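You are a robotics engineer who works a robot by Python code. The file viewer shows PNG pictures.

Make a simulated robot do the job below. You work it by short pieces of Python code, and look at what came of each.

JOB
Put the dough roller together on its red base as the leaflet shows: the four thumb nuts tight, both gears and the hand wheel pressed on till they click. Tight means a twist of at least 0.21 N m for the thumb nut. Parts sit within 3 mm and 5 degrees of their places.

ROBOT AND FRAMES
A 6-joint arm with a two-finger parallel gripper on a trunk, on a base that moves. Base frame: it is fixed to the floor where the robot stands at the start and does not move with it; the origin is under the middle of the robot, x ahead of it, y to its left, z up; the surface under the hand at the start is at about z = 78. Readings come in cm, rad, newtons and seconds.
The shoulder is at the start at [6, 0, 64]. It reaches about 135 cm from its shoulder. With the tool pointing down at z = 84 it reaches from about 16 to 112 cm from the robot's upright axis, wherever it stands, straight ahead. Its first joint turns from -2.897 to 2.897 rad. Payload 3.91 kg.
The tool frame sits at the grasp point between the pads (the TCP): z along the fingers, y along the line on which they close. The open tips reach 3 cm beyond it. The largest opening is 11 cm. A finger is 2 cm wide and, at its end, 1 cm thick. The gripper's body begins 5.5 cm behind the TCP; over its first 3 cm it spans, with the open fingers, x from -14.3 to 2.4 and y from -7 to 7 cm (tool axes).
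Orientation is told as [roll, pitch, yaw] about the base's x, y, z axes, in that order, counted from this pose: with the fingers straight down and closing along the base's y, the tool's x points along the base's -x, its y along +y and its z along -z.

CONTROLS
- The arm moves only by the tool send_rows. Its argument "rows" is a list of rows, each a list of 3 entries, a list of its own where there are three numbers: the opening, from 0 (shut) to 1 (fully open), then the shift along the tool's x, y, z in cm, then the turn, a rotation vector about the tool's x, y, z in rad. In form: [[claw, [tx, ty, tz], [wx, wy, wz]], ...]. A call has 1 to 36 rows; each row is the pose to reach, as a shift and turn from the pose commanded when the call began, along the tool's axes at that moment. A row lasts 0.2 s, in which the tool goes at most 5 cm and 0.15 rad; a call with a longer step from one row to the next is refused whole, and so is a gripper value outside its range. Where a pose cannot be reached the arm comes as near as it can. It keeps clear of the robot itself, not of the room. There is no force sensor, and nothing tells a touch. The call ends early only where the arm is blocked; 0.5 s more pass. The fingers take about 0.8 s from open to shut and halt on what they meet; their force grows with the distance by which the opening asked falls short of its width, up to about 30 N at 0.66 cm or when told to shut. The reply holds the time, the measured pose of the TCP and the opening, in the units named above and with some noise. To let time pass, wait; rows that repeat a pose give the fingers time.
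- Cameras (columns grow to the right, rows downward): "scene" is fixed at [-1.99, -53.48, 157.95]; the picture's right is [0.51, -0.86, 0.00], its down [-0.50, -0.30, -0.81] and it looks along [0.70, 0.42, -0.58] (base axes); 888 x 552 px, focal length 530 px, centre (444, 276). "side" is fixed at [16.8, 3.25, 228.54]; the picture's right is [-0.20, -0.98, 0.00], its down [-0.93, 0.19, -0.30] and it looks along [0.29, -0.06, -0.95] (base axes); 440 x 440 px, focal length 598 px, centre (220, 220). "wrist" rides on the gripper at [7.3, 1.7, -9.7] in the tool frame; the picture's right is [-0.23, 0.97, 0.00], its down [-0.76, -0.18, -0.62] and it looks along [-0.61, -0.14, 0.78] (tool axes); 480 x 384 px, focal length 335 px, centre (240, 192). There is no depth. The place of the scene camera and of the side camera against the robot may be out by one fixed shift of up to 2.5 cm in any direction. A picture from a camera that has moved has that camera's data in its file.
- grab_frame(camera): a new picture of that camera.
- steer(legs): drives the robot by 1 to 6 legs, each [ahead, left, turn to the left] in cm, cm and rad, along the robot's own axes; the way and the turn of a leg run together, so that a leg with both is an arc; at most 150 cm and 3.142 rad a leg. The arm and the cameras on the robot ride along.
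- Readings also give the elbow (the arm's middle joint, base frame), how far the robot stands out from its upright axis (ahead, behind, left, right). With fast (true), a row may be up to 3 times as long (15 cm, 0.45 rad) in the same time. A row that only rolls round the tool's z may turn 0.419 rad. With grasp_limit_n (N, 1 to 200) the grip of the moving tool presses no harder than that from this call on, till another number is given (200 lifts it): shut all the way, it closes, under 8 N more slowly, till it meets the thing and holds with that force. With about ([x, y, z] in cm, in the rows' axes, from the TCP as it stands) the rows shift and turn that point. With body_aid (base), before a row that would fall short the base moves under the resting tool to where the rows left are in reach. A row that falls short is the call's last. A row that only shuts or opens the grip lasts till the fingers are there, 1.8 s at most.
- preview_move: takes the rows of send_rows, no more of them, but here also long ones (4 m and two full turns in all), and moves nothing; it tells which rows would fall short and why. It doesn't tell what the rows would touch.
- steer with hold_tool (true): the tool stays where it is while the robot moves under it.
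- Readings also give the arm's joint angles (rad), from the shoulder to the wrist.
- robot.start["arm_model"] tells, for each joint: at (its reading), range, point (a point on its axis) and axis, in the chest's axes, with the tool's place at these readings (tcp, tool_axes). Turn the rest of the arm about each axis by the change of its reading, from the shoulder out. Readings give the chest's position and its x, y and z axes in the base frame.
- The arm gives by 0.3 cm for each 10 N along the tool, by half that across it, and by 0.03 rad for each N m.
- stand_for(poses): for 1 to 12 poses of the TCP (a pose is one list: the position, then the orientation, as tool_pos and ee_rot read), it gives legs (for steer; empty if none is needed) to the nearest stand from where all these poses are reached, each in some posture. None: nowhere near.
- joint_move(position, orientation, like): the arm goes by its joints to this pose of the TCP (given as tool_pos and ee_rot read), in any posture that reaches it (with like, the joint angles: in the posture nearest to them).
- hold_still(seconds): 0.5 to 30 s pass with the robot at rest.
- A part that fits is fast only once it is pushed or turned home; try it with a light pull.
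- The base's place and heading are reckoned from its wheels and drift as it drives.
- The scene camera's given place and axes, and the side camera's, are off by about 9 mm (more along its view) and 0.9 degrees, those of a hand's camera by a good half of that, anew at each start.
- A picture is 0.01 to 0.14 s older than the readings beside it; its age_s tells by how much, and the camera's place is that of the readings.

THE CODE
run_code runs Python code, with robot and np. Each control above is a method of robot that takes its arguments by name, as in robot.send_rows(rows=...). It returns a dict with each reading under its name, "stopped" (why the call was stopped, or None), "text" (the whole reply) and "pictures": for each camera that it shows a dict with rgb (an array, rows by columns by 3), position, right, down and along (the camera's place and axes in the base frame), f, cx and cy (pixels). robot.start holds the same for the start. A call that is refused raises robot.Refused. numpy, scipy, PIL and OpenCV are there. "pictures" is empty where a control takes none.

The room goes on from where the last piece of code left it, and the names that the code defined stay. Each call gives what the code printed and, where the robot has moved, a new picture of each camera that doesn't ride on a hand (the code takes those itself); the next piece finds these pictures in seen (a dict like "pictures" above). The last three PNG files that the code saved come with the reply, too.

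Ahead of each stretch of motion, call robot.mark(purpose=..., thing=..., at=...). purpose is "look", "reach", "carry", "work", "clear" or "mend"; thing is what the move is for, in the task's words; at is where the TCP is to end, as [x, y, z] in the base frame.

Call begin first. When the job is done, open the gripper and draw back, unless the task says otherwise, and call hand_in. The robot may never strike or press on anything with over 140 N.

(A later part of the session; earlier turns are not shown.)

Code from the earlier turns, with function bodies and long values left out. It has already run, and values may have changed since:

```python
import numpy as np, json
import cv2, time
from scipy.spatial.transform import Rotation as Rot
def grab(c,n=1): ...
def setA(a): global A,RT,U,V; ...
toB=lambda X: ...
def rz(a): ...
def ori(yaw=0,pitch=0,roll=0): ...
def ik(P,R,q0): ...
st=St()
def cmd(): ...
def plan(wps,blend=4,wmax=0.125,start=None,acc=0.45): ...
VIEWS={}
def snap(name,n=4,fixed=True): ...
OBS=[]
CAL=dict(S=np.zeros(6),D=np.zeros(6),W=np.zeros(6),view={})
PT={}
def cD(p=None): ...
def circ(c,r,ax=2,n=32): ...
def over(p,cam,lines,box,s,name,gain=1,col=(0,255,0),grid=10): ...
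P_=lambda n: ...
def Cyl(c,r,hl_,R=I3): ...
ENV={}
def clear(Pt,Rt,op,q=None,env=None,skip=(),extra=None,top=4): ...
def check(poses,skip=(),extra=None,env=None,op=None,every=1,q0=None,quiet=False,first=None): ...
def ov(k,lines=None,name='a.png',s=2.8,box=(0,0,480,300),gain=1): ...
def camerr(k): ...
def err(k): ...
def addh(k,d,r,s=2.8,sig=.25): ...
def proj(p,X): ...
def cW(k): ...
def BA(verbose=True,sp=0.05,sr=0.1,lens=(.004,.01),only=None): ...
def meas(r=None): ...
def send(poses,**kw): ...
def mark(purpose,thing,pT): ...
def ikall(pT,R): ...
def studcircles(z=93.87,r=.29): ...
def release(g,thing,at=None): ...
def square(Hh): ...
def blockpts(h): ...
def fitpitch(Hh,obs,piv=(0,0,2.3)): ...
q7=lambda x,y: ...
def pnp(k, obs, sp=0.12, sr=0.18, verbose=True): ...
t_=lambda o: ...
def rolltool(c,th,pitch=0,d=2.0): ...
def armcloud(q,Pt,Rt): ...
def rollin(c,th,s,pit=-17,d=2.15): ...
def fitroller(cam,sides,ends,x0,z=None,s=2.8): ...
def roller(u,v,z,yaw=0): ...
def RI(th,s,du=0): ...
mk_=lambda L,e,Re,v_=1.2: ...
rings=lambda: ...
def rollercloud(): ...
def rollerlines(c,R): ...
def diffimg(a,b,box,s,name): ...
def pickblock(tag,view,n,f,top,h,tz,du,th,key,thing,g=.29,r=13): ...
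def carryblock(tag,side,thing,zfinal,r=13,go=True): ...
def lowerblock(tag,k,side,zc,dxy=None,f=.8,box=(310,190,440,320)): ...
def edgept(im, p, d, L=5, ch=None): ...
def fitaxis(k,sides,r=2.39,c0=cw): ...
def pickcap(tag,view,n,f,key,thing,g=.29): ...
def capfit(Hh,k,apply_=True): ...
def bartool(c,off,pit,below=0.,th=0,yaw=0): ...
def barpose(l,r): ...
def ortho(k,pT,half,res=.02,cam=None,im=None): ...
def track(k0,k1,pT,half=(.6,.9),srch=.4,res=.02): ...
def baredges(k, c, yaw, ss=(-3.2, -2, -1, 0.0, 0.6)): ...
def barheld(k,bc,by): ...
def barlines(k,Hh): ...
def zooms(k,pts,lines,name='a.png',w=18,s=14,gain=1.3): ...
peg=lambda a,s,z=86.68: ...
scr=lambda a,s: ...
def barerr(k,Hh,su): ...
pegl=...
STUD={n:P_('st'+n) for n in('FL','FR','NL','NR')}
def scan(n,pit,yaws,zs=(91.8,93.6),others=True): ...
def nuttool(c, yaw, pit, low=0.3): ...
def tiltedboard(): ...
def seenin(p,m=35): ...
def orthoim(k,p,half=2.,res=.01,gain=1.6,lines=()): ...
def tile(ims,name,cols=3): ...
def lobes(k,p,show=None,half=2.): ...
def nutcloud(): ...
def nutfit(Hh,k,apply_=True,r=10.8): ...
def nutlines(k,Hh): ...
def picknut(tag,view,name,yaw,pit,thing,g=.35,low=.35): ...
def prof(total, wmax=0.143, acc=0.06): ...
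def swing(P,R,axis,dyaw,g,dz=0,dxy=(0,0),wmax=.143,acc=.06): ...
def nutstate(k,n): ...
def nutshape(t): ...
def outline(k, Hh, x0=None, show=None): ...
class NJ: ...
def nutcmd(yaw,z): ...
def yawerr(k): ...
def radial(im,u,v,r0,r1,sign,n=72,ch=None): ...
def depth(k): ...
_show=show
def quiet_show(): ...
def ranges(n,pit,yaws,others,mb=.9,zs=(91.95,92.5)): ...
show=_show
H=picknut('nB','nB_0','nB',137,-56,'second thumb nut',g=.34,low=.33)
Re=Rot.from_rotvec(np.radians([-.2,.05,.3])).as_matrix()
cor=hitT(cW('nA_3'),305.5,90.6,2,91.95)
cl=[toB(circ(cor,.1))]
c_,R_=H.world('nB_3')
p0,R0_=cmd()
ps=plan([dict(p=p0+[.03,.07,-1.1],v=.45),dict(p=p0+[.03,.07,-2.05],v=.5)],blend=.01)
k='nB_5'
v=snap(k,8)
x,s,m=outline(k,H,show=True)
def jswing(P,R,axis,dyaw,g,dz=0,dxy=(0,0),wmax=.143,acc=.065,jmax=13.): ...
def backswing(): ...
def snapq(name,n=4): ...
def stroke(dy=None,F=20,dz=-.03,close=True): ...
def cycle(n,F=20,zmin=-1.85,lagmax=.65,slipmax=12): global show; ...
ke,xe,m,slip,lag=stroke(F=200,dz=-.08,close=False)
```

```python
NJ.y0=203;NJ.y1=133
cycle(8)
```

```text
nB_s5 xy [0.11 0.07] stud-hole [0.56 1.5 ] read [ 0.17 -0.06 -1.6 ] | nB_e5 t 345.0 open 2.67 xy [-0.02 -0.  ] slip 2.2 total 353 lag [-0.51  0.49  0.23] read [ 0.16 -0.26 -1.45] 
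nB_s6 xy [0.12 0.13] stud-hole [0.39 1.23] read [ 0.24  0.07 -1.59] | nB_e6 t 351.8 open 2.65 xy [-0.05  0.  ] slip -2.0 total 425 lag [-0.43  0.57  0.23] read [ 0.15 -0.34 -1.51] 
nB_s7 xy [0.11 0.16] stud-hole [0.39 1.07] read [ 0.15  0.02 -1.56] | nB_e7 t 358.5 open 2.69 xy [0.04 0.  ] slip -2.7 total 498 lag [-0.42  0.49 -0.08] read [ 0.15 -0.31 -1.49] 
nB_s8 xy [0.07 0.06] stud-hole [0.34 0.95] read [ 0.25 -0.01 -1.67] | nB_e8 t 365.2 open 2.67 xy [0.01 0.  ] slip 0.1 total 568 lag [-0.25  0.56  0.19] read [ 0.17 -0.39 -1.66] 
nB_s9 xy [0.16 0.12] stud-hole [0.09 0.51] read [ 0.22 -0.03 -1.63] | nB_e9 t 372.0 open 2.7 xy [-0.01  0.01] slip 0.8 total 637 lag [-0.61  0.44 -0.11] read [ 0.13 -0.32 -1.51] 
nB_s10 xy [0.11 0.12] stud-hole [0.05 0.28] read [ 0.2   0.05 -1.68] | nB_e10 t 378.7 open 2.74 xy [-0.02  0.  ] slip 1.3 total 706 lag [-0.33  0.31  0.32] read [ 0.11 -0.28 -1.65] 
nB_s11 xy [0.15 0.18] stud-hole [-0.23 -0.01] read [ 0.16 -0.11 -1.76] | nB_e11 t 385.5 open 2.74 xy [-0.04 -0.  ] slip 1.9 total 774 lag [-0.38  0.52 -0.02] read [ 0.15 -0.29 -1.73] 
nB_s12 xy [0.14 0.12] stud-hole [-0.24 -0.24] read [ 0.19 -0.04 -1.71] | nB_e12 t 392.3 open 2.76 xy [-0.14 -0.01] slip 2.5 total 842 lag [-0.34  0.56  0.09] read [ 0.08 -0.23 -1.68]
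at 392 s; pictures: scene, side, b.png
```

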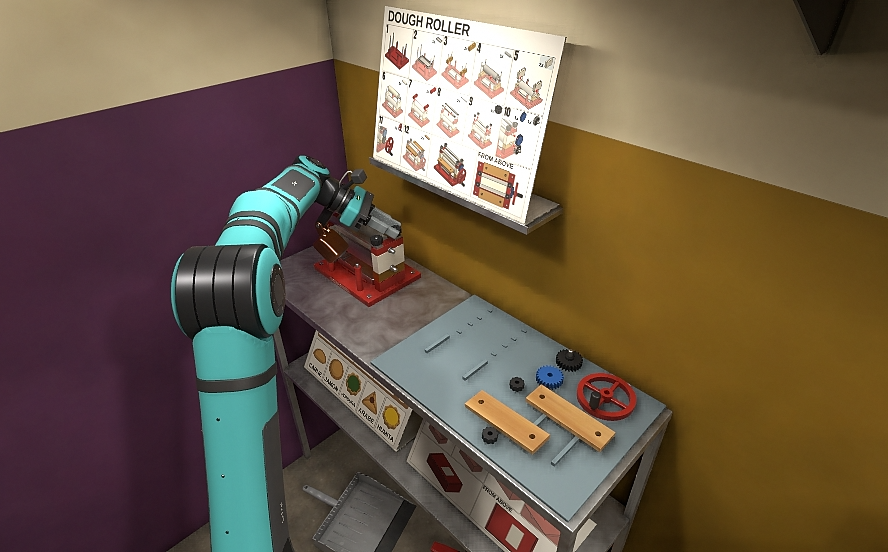

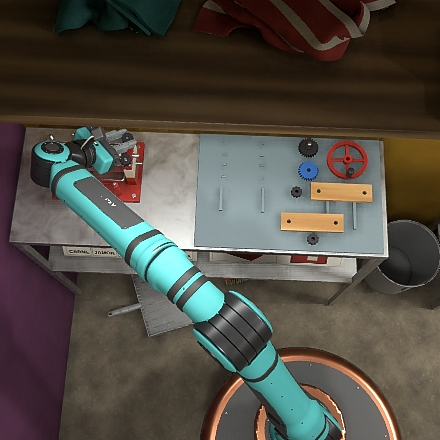

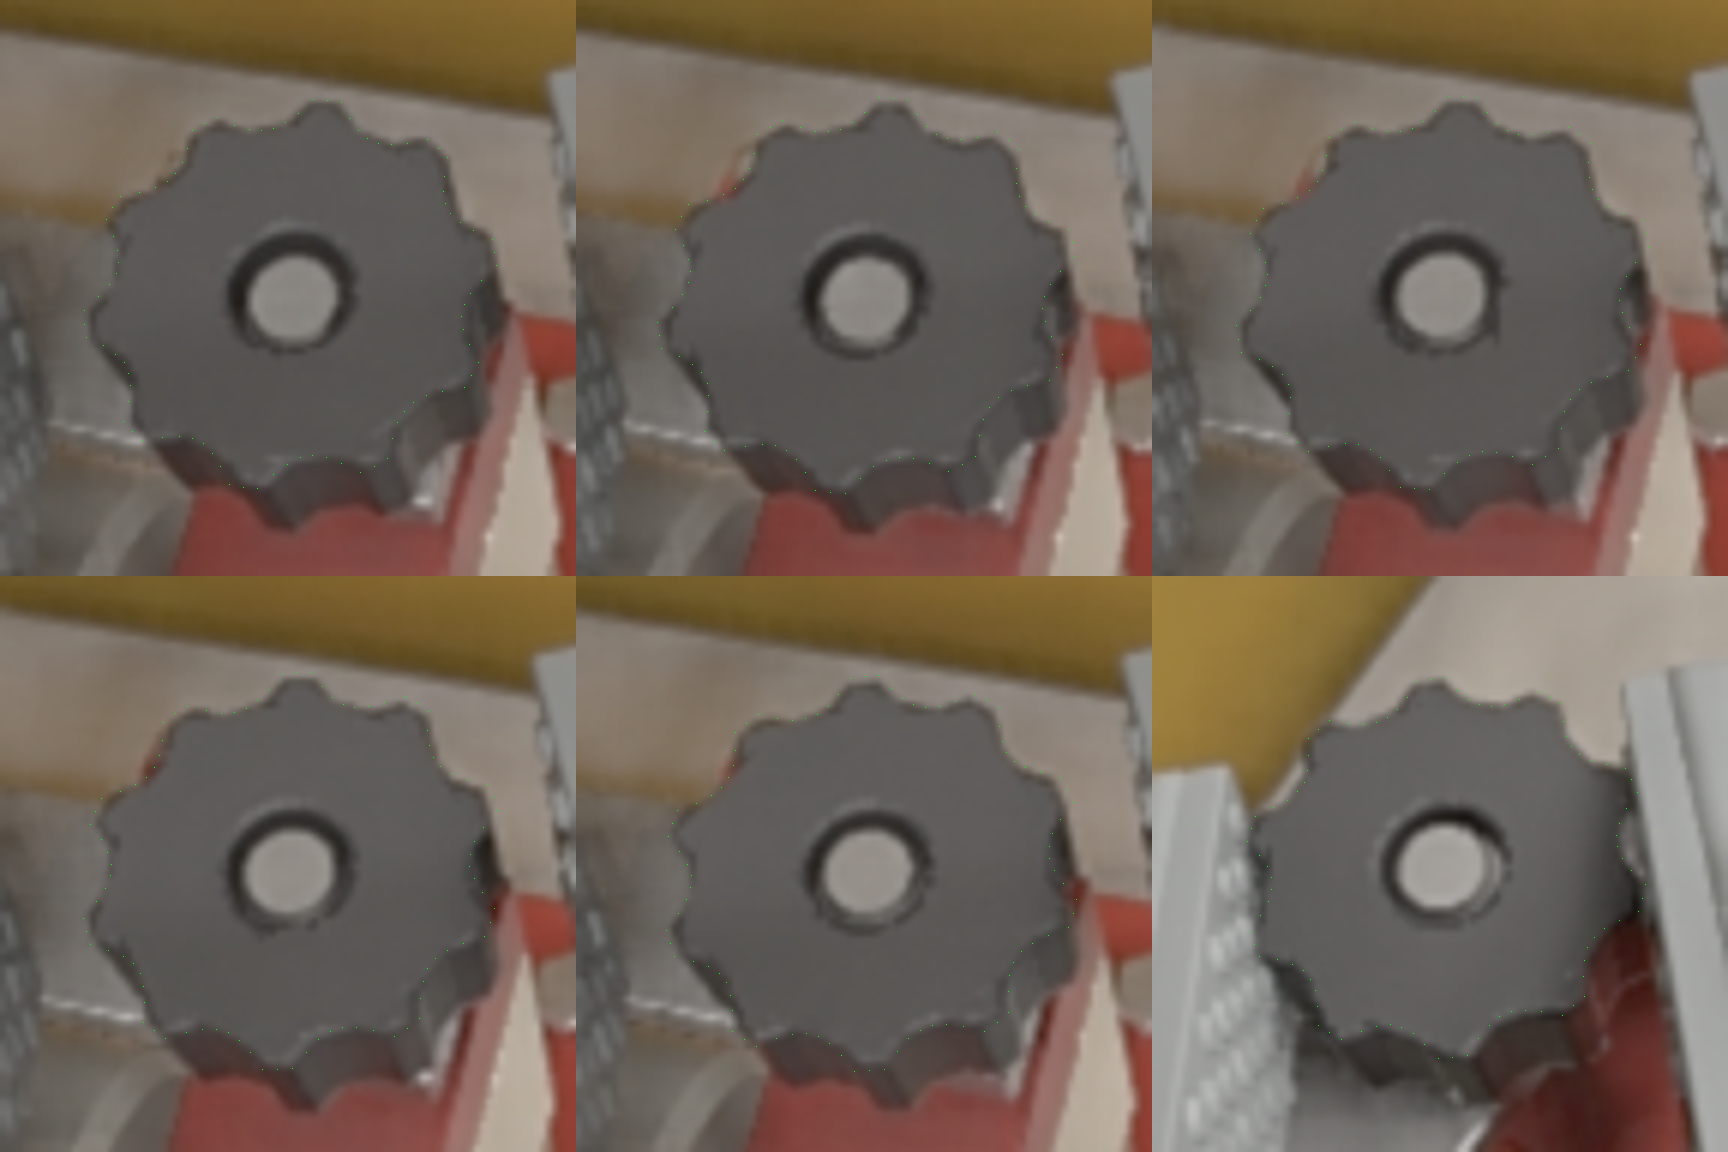

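```python
NJ.y0=208;NJ.y1=132;NJ.AX=STUD['FR'][:2]+[.3,.02]
cycle(7)
```

```text
nB_s13 xy [0.13 0.06] stud-hole [-0.29 -0.56] read [ 0.27 -0.15 -1.65] | nB_e13 t 399.3 open 2.74 xy [-0.17 -0.03] slip 5.7 total 912 lag [-0.54  0.23  0.09] read [ 0.06 -0.2  -1.6 ] 
nB_s14 xy [0.08 0.01] stud-hole [-0.31 -0.85] read [ 0.24 -0.17 -1.59] | nB_e14 t 406.4 open 2.72 xy [-0.23 -0.02] slip 7.3 total 981 lag [-0.5   0.18  0.64] read [ 0.19 -0.14 -1.58] 
nB_s15 xy [0.11 0.07] stud-hole [-0.43 -1.12] read [ 0.16 -0.01 -1.7 ] | nB_e15 t 413.8 open 2.67 xy [-0.22  0.01] slip 9.0 total 1048 lag [-0.46  0.22 -0.27] read [-0.06 -0.19 -1.76] 
nB_s16 xy [0.02 0.04] stud-hole [-0.75 -1.45] read [ 0.03 -0.07 -1.78] | nB_e16 t 421.0 open 2.6 xy [-0.08  0.01] slip 6.4 total 1117 lag [-0.35  0.45 -0.07] read [ 0.05 -0.22 -1.82] 
nB_s17 xy [0.04 0.07] stud-hole [-0.7  -1.49] read [ 0.1   0.01 -1.81] | nB_e17 t 428.2 open 2.65 xy [-0.11 -0.  ] slip 3.8 total 1189 lag [-0.29  0.55  0.11] read [ 0.17 -0.28 -1.66] 
nB_s18 xy [0.02 0.01] stud-hole [-0.84 -1.84] read [ 0.1  -0.13 -1.76] | nB_e18 t 435.4 open 2.64 xy [-0.12  0.01] slip 4.4 total 1261 lag [-0.44  0.28  0.02] read [ 0.08 -0.25 -1.67] 
nB_s19 xy [0.02 0.04] stud-hole [-0.94 -1.88] read [ 0.26 -0.05 -1.8 ] | nB_e19 t 442.6 open 2.63 xy [-0.09 -0.  ] slip 4.0 total 1333 lag [-0.59  0.11  0.18] read [ 0.12 -0.26 -1.81]
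at 443 s; pictures: scene, side, b.png
```

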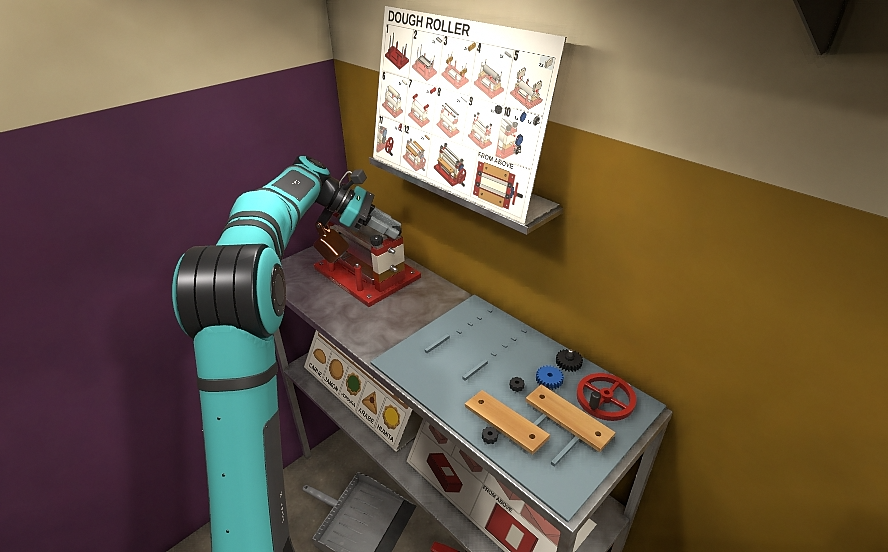

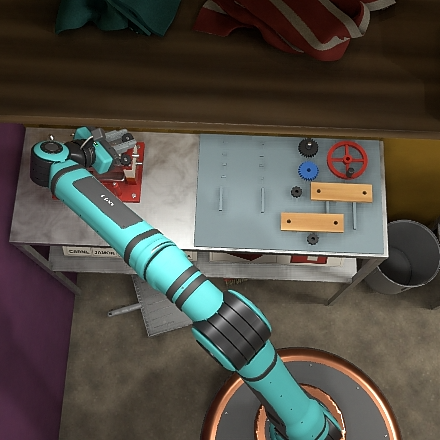

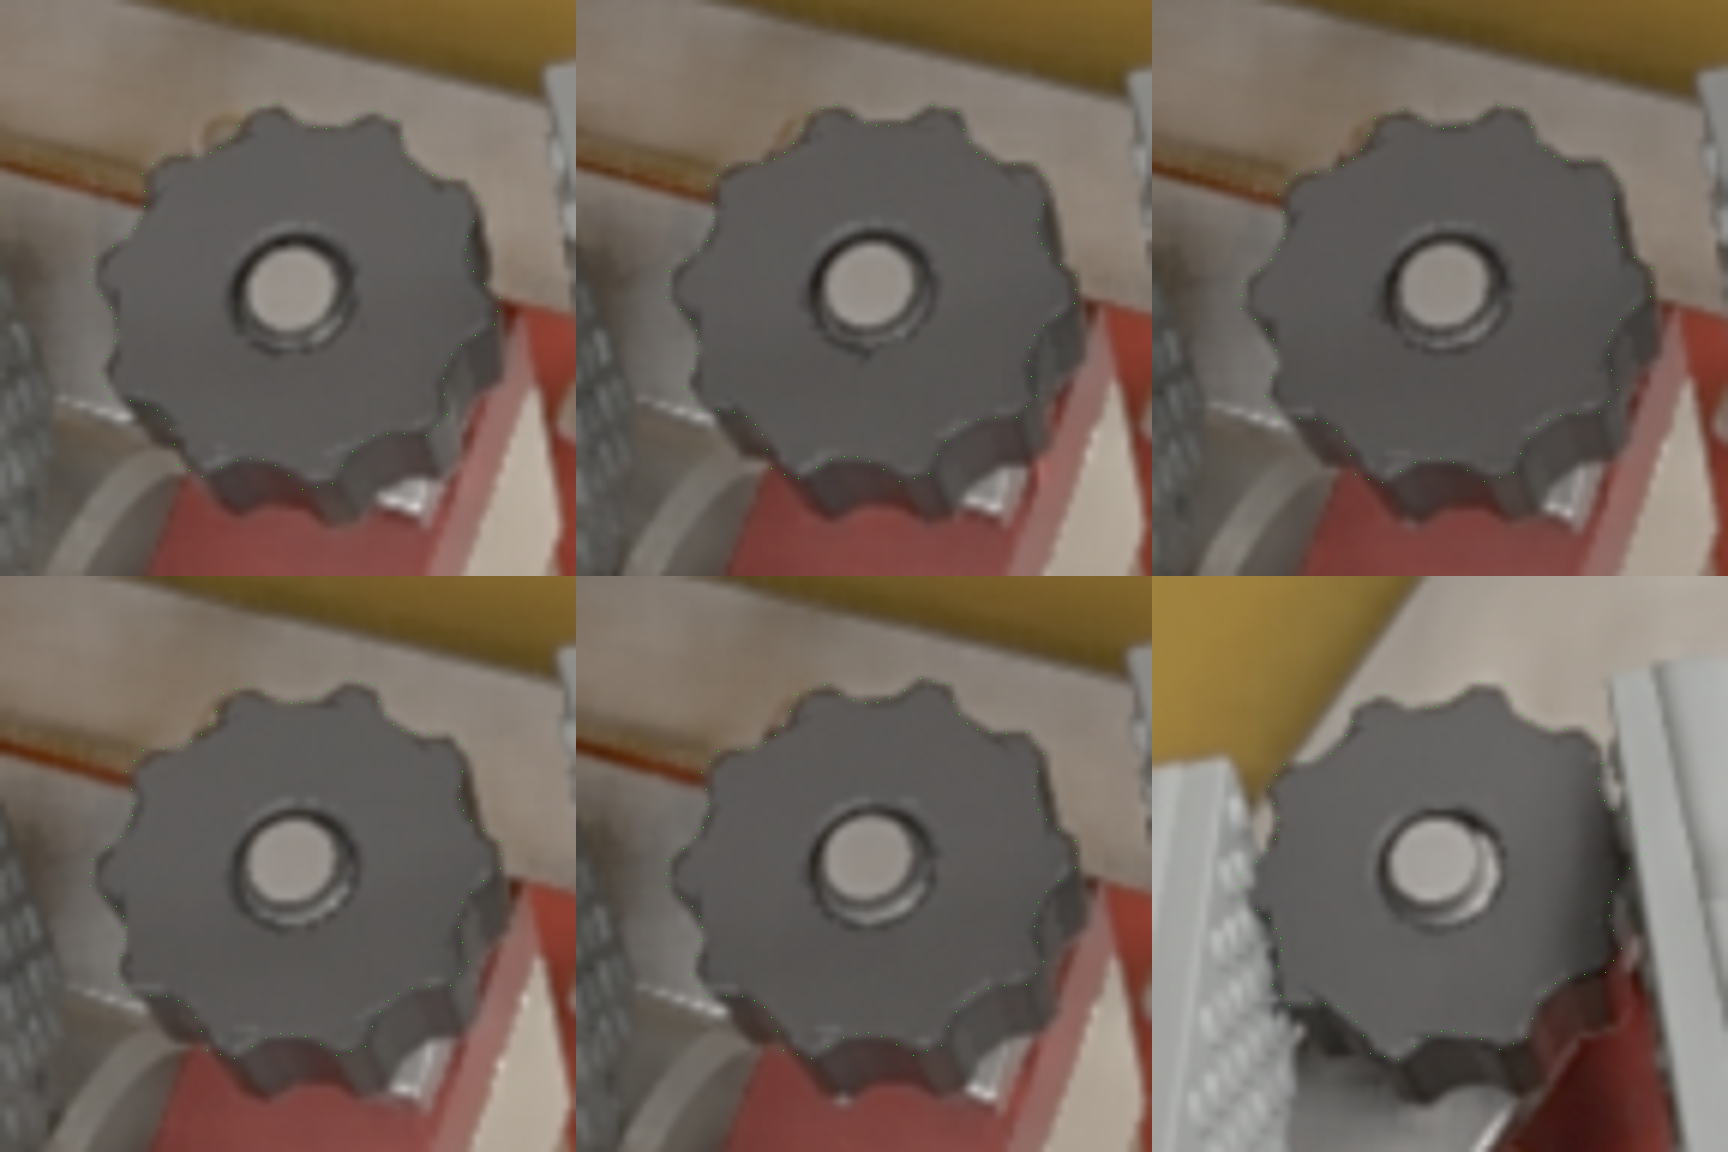

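```python
cycle(1,F=200)
```

```text
nB_s20 xy [-0.06  0.08] stud-hole [-0.97 -2.2 ] read [ 0.13 -0.06 -1.82] | nB_e20 t 449.3 open 2.6 xy [-0.08 -0.  ] slip 1.4 total 1408 lag [-0.29  0.29 -0.06] read [ 0.07 -0.19 -1.78]
at 449 s; pictures: scene, side, b.png
```

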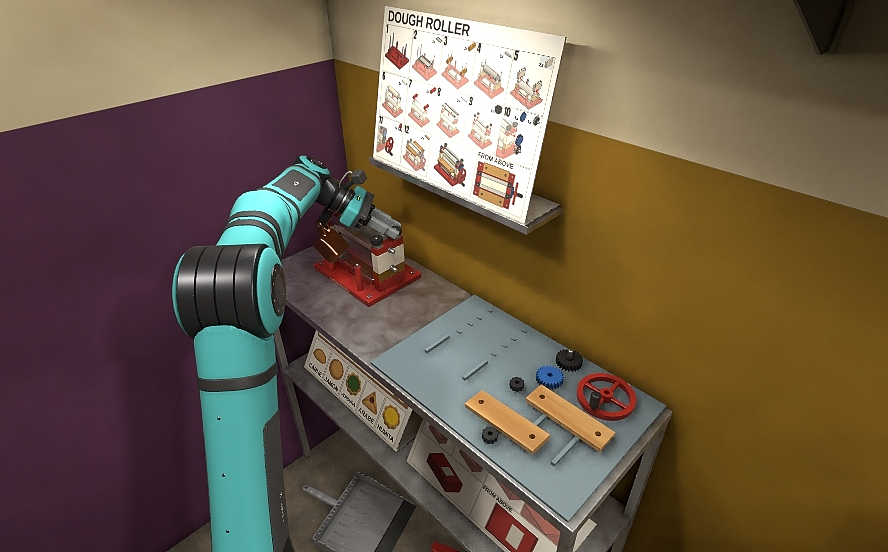

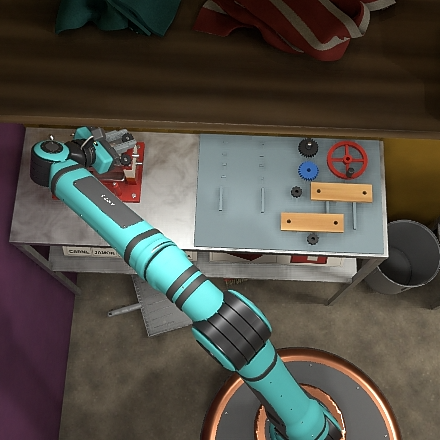

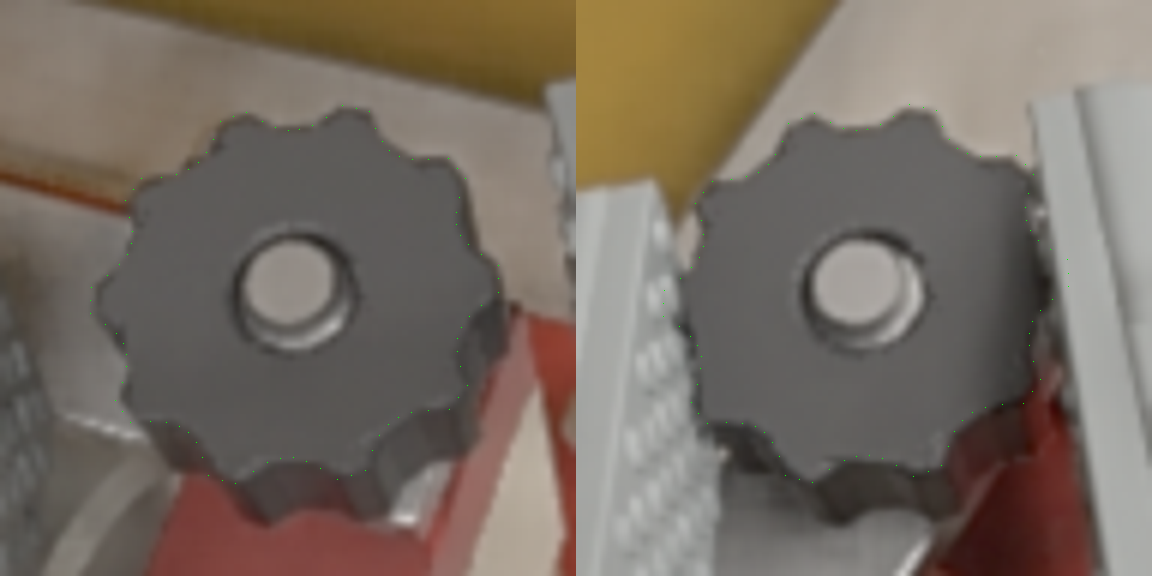

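```python
def finish(first,y0,y1,step=13,lagok=.8):
    global show
    show=quiet_show
    try:
        NJ.y0=y0;k,x,m=backswing();ims=[m];left=y0-y1;dy=first;close=True
        while left>3:
            ke,xe,m,slip,lag=stroke(dy=-dy,F=200,dz=-dy/360*.1,close=close);ims.append(m);NJ.x=xe;left-=dy;close=False;VIEWS[ke+f'_{int(left)}']=VIEWS[ke]
            if lag>lagok or abs(slip)>8 or st.r['stopped']: break
            dy=left if left<step*1.5 else step
        tile(ims,'b.png',3)
    finally: show=_show
finish(48,206,132)
```

```text
nB_e21 t 455.0 open 2.64 xy [-0.09 -0.01] slip -0.3 total 1456 lag [-0.46  0.22  0.32] read [ 0.09 -0.2  -1.89] 
nB_e21 t 456.0 open 2.62 xy [-0.09 -0.01] slip 1.0 total 1468 lag [-0.48  0.09  0.52] read [ 0.13 -0.25 -1.96] 
nB_e21 t 457.0 open 2.62 xy [-0.18 -0.04] slip 1.8 total 1479 lag [-0.47  0.3   1.01] read [ 0.13 -0.3  -1.83]
at 457 s; pictures: scene, side, b.png
```

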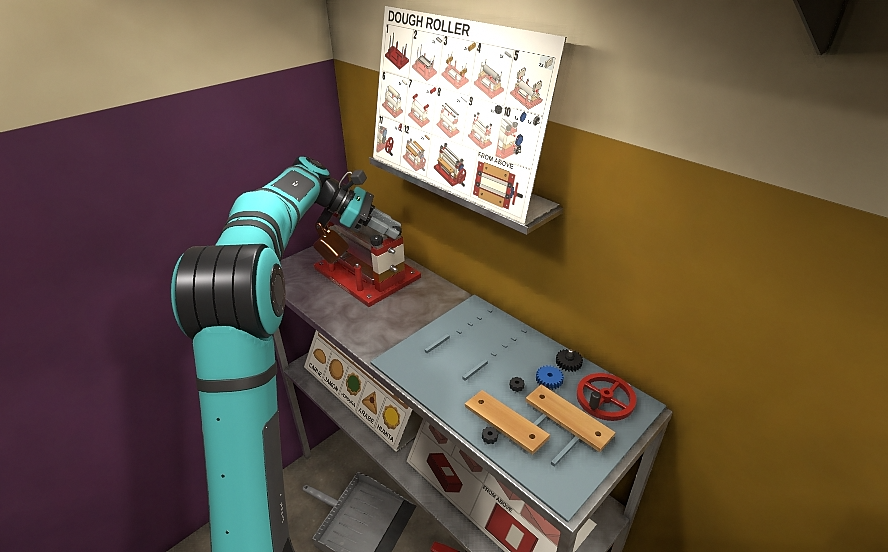

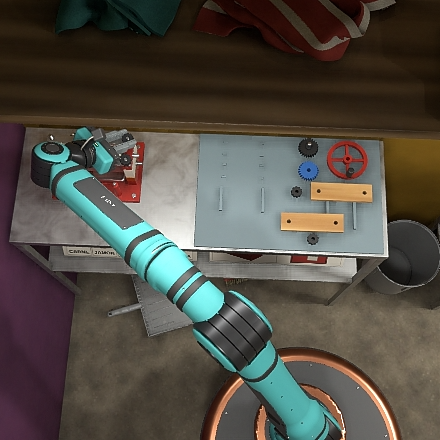

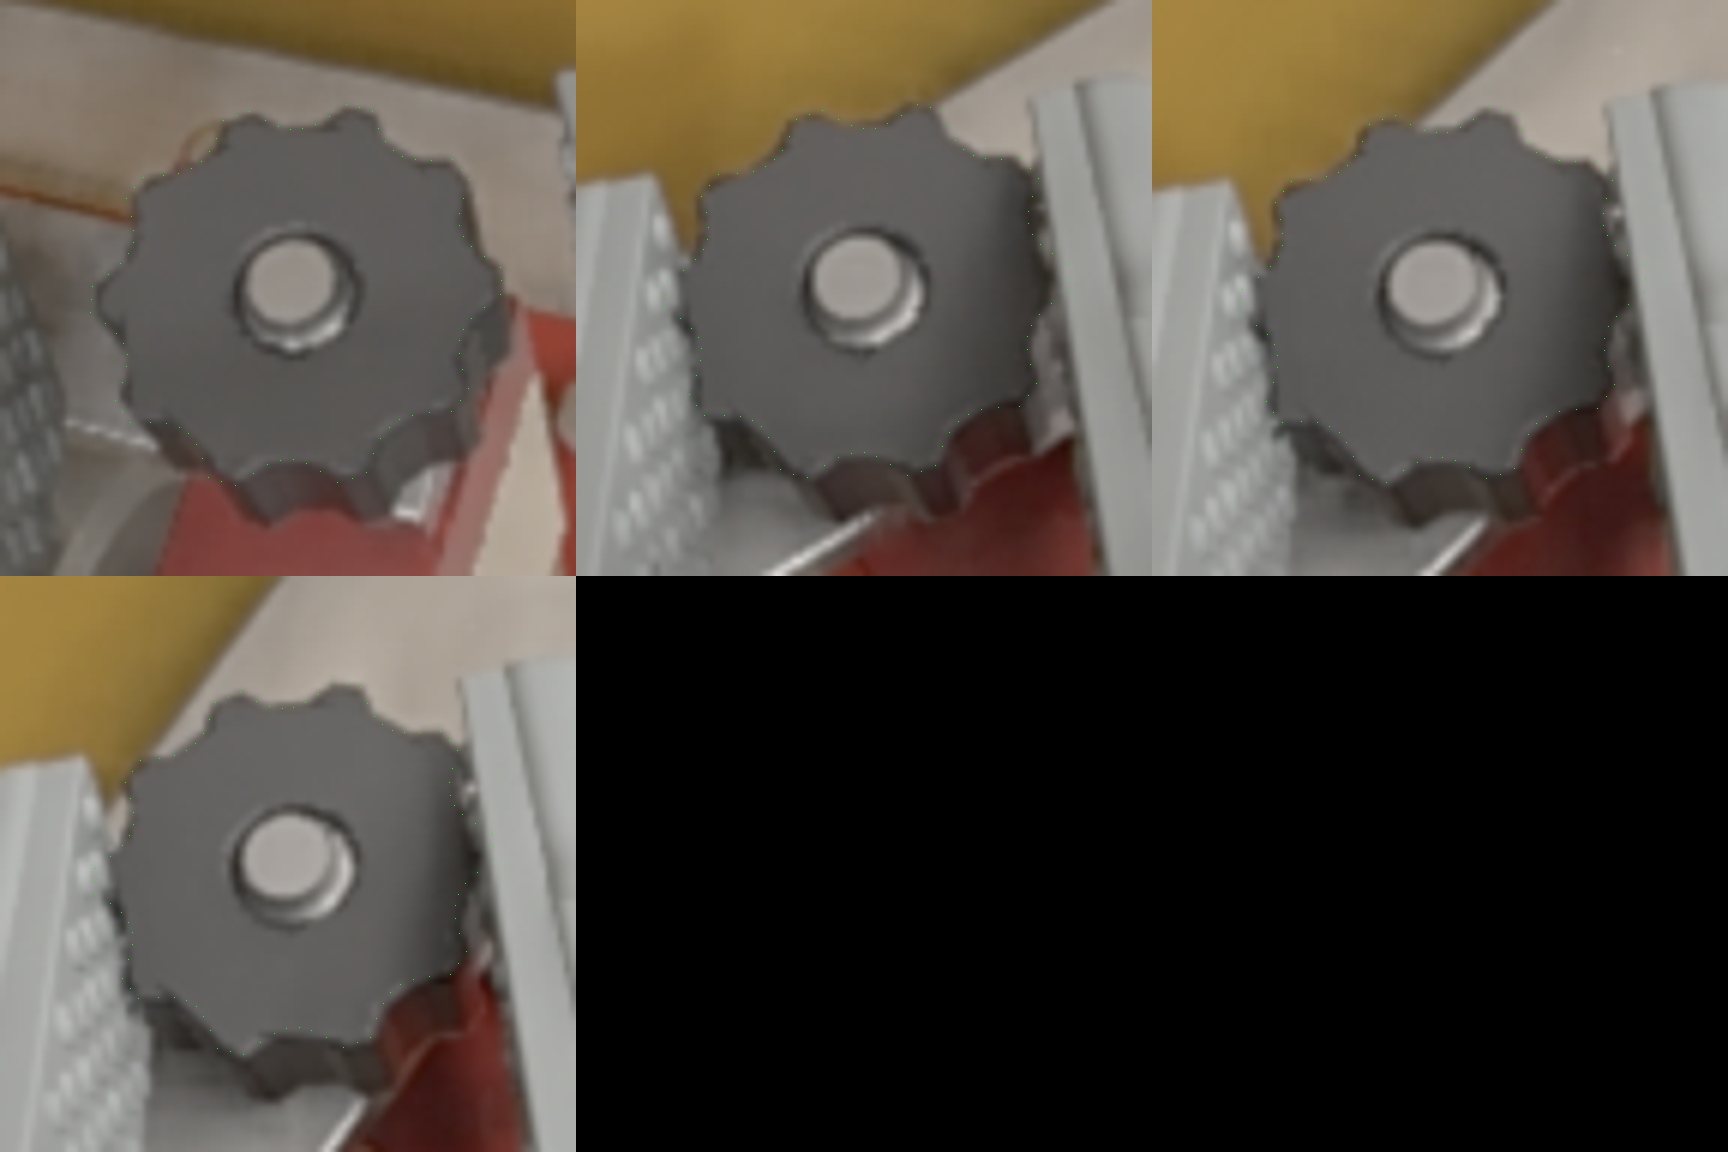

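```python
def imrot(k0,k1,boxes):
    A=VIEWS[k0]['w']['rgb'].astype(np.float32).mean(2);B=VIEWS[k1]['w']['rgb'].astype(np.float32).mean(2);o=[]
    for x0,y0,x1,y1 in boxes:
        a=cv2.resize(A[y0:y1,x0:x1],None,fx=8,fy=8,interpolation=cv2.INTER_CUBIC);b=cv2.resize(B[y0-10:y1+10,x0-10:x1+10],None,fx=8,fy=8,interpolation=cv2.INTER_CUBIC)
        M=cv2.matchTemplate(b,a,cv2.TM_CCOEFF_NORMED);i,j=np.unravel_index(M.argmax(),M.shape);o.append((j/8-10,i/8-10))
    return o
for kk in [f'nB_e{i}' for i in range(13,22)]:
    print(kk,np.degrees(VIEWS[kk]['r']['joint angles']).round(2),yawerr(kk).round(2),np.degrees(Rot.from_matrix(err(kk)[1]).as_rotvec()).round(2),imrot('nB_e19',kk,[(275,35,315,65),(420,15,468,65),(345,195,405,250)]))
```

```text
nB_e13 [-35.52  24.18   0.    80.5  -55.98  87.38 -74.31] [-0.54  0.23  0.09] [-0.67  0.38  0.41] [(np.float64(-0.125), np.float64(0.75)), (np.float64(-1.0), np.float64(1.25)), (np.float64(-1.0), np.float64(-0.375))]
nB_e14 [-35.58  24.01   0.    80.62 -55.98  86.97 -74.48] [-0.5   0.18  0.64] [-0.46  0.38  0.76] [(np.float64(0.75), np.float64(0.0)), (np.float64(0.25), np.float64(1.0)), (np.float64(-2.0), np.float64(-0.75))]
nB_e15 [-35.58  24.29   0.    80.27 -55.98  87.72 -74.03] [-0.46  0.22 -0.27] [-0.55  0.18 -0.01] [(np.float64(-1.25), np.float64(0.125)), (np.float64(-2.5), np.float64(-0.5)), (np.float64(-0.75), np.float64(-3.625))]
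nB_e16 [-35.52  24.12   0.    80.5  -55.69  87.32 -74.31] [-0.35  0.45 -0.07] [-0.29  0.5   0.28] [(np.float64(-0.75), np.float64(-1.25)), (np.float64(-1.0), np.float64(-1.375)), (np.float64(-0.25), np.float64(-1.0))]
nB_e17 [-35.52  24.12   0.    80.62 -55.69  87.09 -74.43] [-0.29  0.55  0.11] [-0.3   0.61  0.53] [(np.float64(-0.125), np.float64(-2.0)), (np.float64(0.0), np.float64(-1.375)), (np.float64(-0.625), np.float64(-0.375))]
nB_e18 [-35.52  24.18   0.    80.5  -55.92  87.38 -74.2 ] [-0.44  0.28  0.02] [-0.54  0.31  0.29] [(np.float64(-0.375), np.float64(-0.5)), (np.float64(-0.625), np.float64(-0.375)), (np.float64(-0.375), np.float64(-0.875))]
nB_e19 [-35.52  24.12   0.    80.62 -55.98  87.2  -74.08] [-0.59  0.11  0.18] [-0.49  0.25  0.33] [(np.float64(0.0), np.float64(0.0)), (np.float64(0.0), np.float64(0.0)), (np.float64(0.0), np.float64(0.0))]
nB_e20 [-35.52  24.12   0.    80.62 -55.69  87.2  -74.08] [-0.29  0.29 -0.06] [-0.27  0.45  0.31] [(np.float64(-0.375), np.float64(-1.75)), (np.float64(0.125), np.float64(-2.0)), (np.float64(0.375), np.float64(-0.25))]
nB_e21 [-35.52  23.89   0.    81.07 -56.09  86.4  -74.48] [-0.47  0.3   1.01] [-0.53  0.31  1.14] [(np.float64(2.25), np.float64(-0.75)), (np.float64(3.625), np.float64(1.25)), (np.float64(-0.75), np.float64(1.375))]
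at 457 s; pictures: none, as the robot has not moved
```

```python
show=quiet_show
NJ.y0=166;k,x,m0_=backswing();print(x.round(2),yawerr(k).round(2))
ke,xe,m1_,slip,lag=stroke(dy=-16,F=200,dz=0);show=_show
tile([m0_,m1_],'b.png');print(np.degrees(Rot.from_matrix(err(k)[1]).as_rotvec()).round(2),np.degrees(Rot.from_matrix(err(ke)[1]).as_rotvec()).round(2))
```

```text
[-0.12  0.15  0.41 12.98] [ 0.08  0.11 -0.01]
nB_e22 t 461.0 open 2.66 xy [-0.1  -0.01] slip 1.3 total 1494 lag [-0.25  0.42  1.01] read [-0.06 -0.13 -1.81] 
[0.01 0.19 0.22] [-0.35  0.45  1.32]
at 461 s; pictures: scene, side, b.png
```

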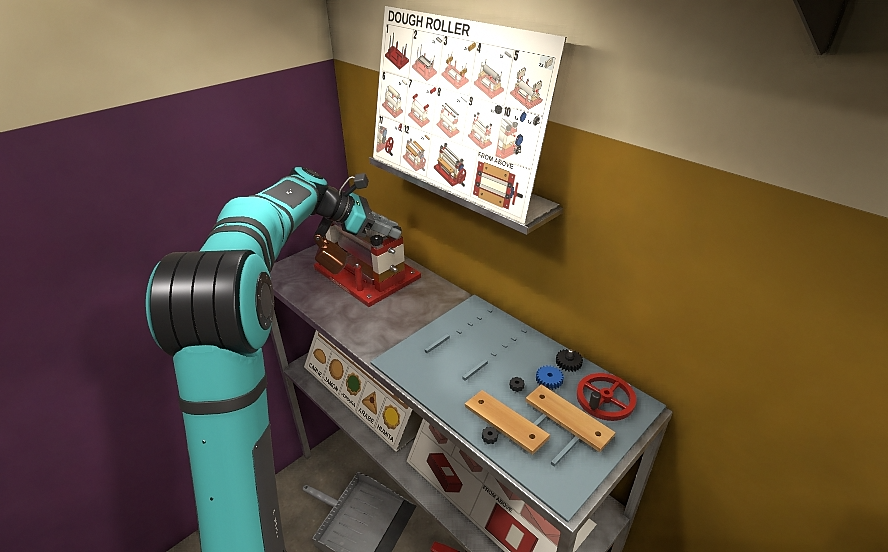

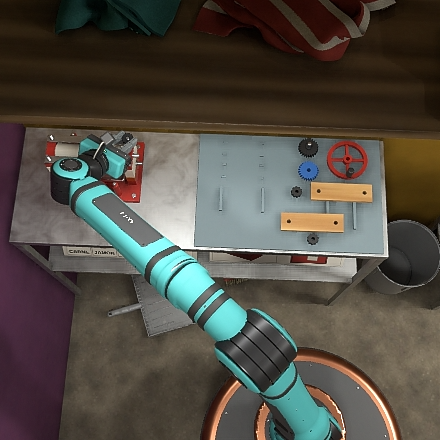

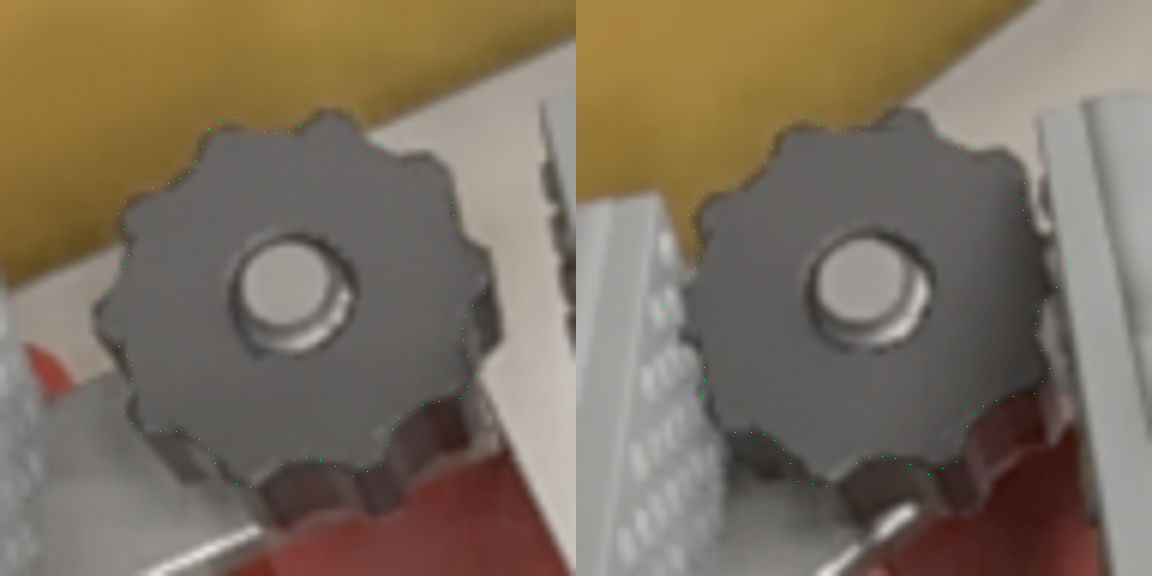

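```python
ENV['nutFR']=[Cyl((*STUD['FR'][:2],92.73),1.45,.78),Cyl((*STUD['FR'][:2],92.9),.4,.92)]
cn=np.array([*P_('nD')[:2],78.68])
for y in(102.5,138.5):
    pg,Rg=nuttool(cn,y,-22,.35);q=ikall(pg,Rg)[0];print(y,np.degrees(q).round(),clear(pg,Rg,3.9,q,skip=('mat','table'),top=5))
pg,Rg=nuttool(cn,138.5,-22,.35)
p0,R0_=cmd();e=np.array([-.2,-.1,.2]);pc=pg-e;Rc=Rot.from_rotvec(np.radians([.1,-.25,-.3])).as_matrix()@Rg
ps=plan([dict(p=p0+[-.9,.5,2.5],v=1.6),dict(p=p0+[-10,1,3.2]),dict(p=(63,10,96),R=ori(140,-36)),dict(p=pc+[-2,2,9],R=Rc,g=.35),dict(p=pc+[0,0,5.3],v=2.5)],blend=[1.3,5,8,3],start=(p0,R0_,.35))
q=check(ps,first=(p0,R0_,.35))
```

```text
102.5 [  0.   5.   0. 113. -25.  64. -79.] [(0.47, 'nutD', 'tip'), (1.38, 'blue', 'tip'), (1.76, 'board2', 'tip'), (2.73, 'board1', 'tip'), (4.02, 'trails', 'copper')]
138.5 [   2.    0.    0.  118.  -23.   50. -115.] [(0.46, 'nutD', 'tip'), (0.6, 'board2', 'tip'), (2.82, 'blue', 'tip'), (2.99, 'board1', 'fing'), (3.7, 'trails', 'copper')]
17 rows; q end [   2.   -1.    0.  114.  -21.   55. -117.] max step [5. 3. 0. 4. 4. 2. 6.] 
   [(0.33, 'nutFR', 'tip', 0), (1.28, 'tieF', 'tip', 0), (1.37, 'studs', 'tip', 2), (1.49, 'nutNR', 'tip', 2), (1.72, 'redR', 'tip', 0), (2.72, 'whiteB', 'tip', 0), (3.12, 'tieN', 'tip', 2), (3.88, 'nutD', 'tip', 16)]
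at 461 s; pictures: none, as the robot has not moved
```

```python
import inspect
print(p0, pg, len(ps))
print(cmd())
```

```text
[77.04484423 32.28070209 94.89842875] [ 70.67397554 -11.47033438  82.18615816] 17
(array([77.04484423, 32.28070209, 94.89842875]), array([[ 0.4799835 , -0.50452437,  0.71768447],
       [-0.28393888, -0.86338995, -0.41705695],
       [ 0.83005696, -0.00359807, -0.55766702]]))
at 461 s; pictures: none, as the robot has not moved
```

```python
check(ps,first=(p0,R0_,.35))
release(.35,'second thumb nut',p0+[-.9,.5,2.5]); mark('reach','third thumb nut',pg); send(ps)
snap('nD_0');camerr('nD_0')
ov('nD_0',[toB(circ(P_(n),r)) for n in('nC','nD') for r in(.45,1.45)],'a.png',gain=1.3,box=(0,0,480,384),s=2.4)
print({n:proj(cW('nD_0'),PT[n]).round(1) for n in PT if abs(proj(cW('nD_0'),PT[n])-[240,192]).max()<200})
```

```text
17 rows; q end [   2.   -1.    0.  114.  -21.   55. -117.] max step [5. 3. 0. 4. 4. 2. 6.] 
   [(0.33, 'nutFR', 'tip', 0), (1.28, 'tieF', 'tip', 0), (1.37, 'studs', 'tip', 2), (1.49, 'nutNR', 'tip', 2), (1.72, 'redR', 'tip', 0), (2.72, 'whiteB', 'tip', 0), (3.12, 'tieN', 'tip', 2), (3.88, 'nutD', 'tip', 16)]
t 462.2 stop None | meas T [76.77 32.12 94.85] err [-0.28 -0.16 -0.05] roterr [-0.22  0.28  0.  ] open 3.81 q [-0.616, 0.321, 0.0, 1.553, -1.035, 1.239, -1.417]
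t 466.6 stop None | meas T [ 70.85 -11.45  87.43] err [-0.02 -0.08  0.14] roterr [0.1  0.07 0.11] open 3.81 q [0.038, -0.033, 0.0, 1.998, -0.367, 0.962, -2.049]
nD_0 cam-cmd [-0.14  0.06  0.24] [0.06 0.19 0.41]
{'blue': array([199. ,  27.2]), 'nD': array([255.8, 146.3]), 'o1l': array([339.9, 247.2]), 'o2l': array([318.3,  56.4]), 'r2f': array([302.9, 294.3]), 'r2n': array([368.8, 341.3]), 't1r': array([264.4, 247. ]), 't2l': array([ 75.3, 389.7]), 't2r': array([214.4, 210.9]), 'w2f': array([259.1, 376.1])}
at 467 s; pictures: scene, side, a.png
```

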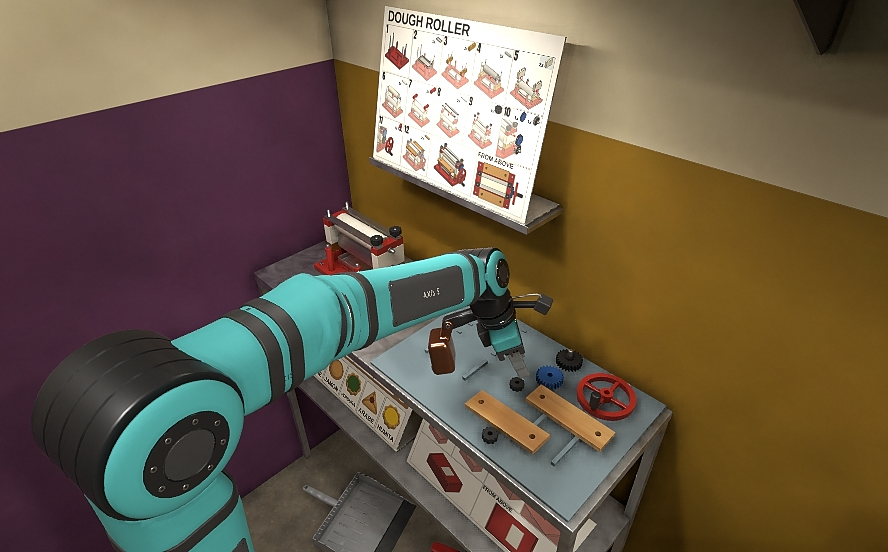

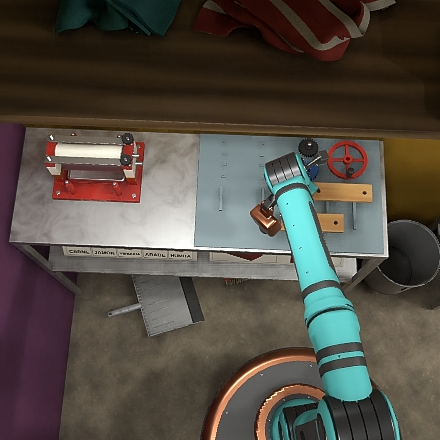

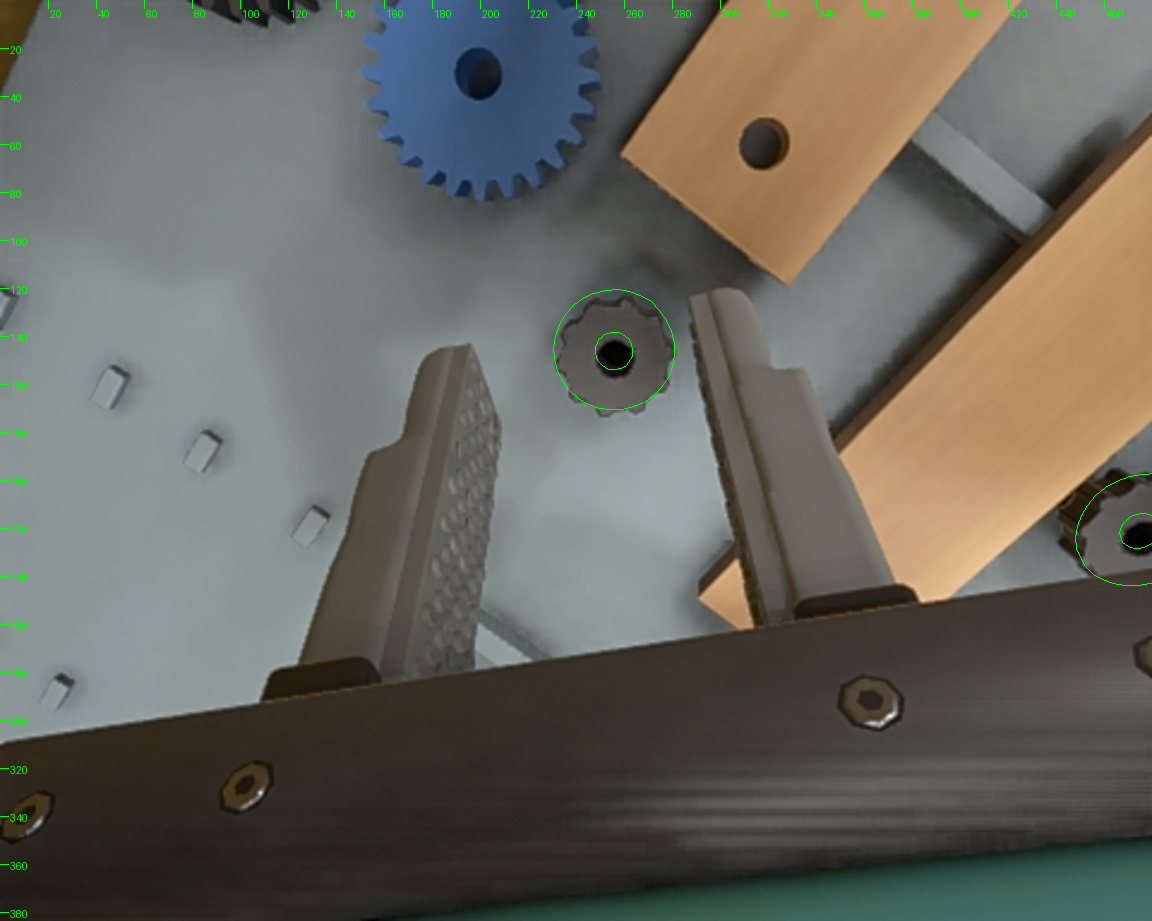

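```python
k='nD_0'
print([(o[0],o[1]) for o in OBS if o[1] in('blue','nD','o2l','nC')])
addh(k,{'nD':(615,358)},7.5,s=2.4);addh(k,{'o2l':(764,143)},10.5,s=2.4);addh(k,{'blue':(478,74)},10,s=2.4)
BA(sp=.09,sr=.13,verbose=False);camerr(k)
print({n:(P_(n).round(2),CAL['sd'][n].round(2)) for n in('nD','nC','o2l','blue')})
zooms(k,[P_('nD'),P_('o2l'),P_('blue')],[toB(circ(P_('nD'),.45)),toB(circ(P_('nD'),1.45)),toB(circ(P_('o2l'),.5)),toB(circ(P_('blue'),.5))],'a.png',w=30,s=7)
```

```text
[('S', 'o2l'), ('S', 'nD'), ('S', 'nC'), ('S', 'blue'), ('D', 'o2l'), ('D', 'nD'), ('D', 'nC'), ('D', 'blue'), ('start', 'nC'), ('start', 'nD'), ('start', 'o2l'), ('start', 'blue'), ('b2_0', 'o2l'), ('r2_0', 'nC'), ('nB_0', 'o2l')]
nD [0.14 0.68 7.91 0.1 ]; 
o2l [ 0.18  0.4  10.65  0.06]; 
blue [ 0.18 -0.04 10.33  0.07]; 
nD_0 cam-cmd [-0.04 -0.06  0.22] [-0.01  0.13  0.39]
{'nD': (array([ 71.07, -11.85,  80.24]), array([0.1 , 0.08, 0.07])), 'nC': (array([ 58.35, -16.01,  80.23]), array([0.09, 0.08, 0.07])), 'o2l': (array([ 71.33, -17.59,  80.41]), array([0.1 , 0.08, 0.07])), 'blue': (array([ 77.37, -15.1 ,  79.98]), array([0.11, 0.08, 0.11]))}
[ 71.07 -11.85  80.24] [256.38 149.8 ] (226, 119)
[ 71.33 -17.59  80.41] [318.51  59.98] (288, 29)
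[ 77.37 -15.1   79.98] [199.35  30.79] (169, 0)
at 467 s; pictures: a.png
```

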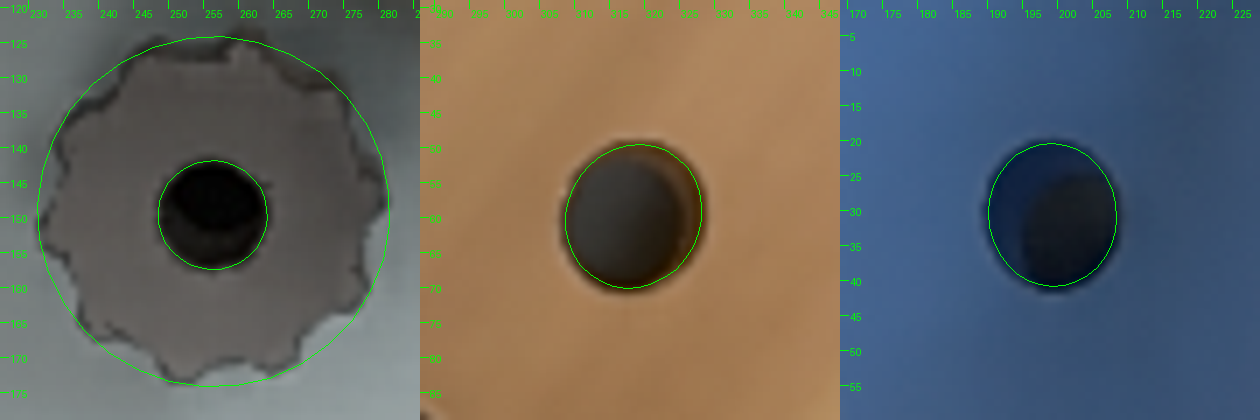

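```python
H=picknut('nD','nD_0','nD',138.5,-22,'third thumb nut')
if H is not None: print(outline('nD_2',H))
```

```text
4 rows; q end [   2.    0.    0.  118.  -23.   50. -114.] max step [0. 1. 0. 2. 1. 2. 1.] 
   [(0.2, 'mat', 'tip', 3), (0.42, 'nutD', 'tip', 2), (0.67, 'board2', 'tip', 2), (0.88, 'table', 'tip', 3), (2.88, 'blue', 'tip', 3), (2.88, 'board1', 'fing', 3)]
t 467.9 stop None | meas T [ 70.55 -11.57  82.23] err [-0.1  -0.16  0.19] roterr [-0.21  0.41  0.02] open 3.81 q [0.037, -0.002, 0.0, 2.065, -0.4, 0.88, -2.002]
off [-0.03  0.12  0.1 ] [-0.09 -0.1   0.04]
t 469.2 stop None | meas T [ 70.56 -11.62  82.25] err [-0.09 -0.21  0.21] roterr [0.15 0.17 0.08] open 2.68 q [0.038, -0.003, 0.0, 2.065, -0.393, 0.874, -2.005]
nD_2 cam-cmd [-0.07 -0.05  0.33] [-0.    0.23  0.26]
in tool [-0.75  0.01  3.63] [ 0.373  0.002 -0.928]
hole px [245.13 169.49  11.37] shift [-0.14 -0.09 -0.05]
[-0.88 -0.09  3.57]
(array([-0.06848277,  0.10215079,  0.25447353, 14.21883286]), np.float64(22.6))
at 469 s; pictures: scene, side, b.png, a.png
```

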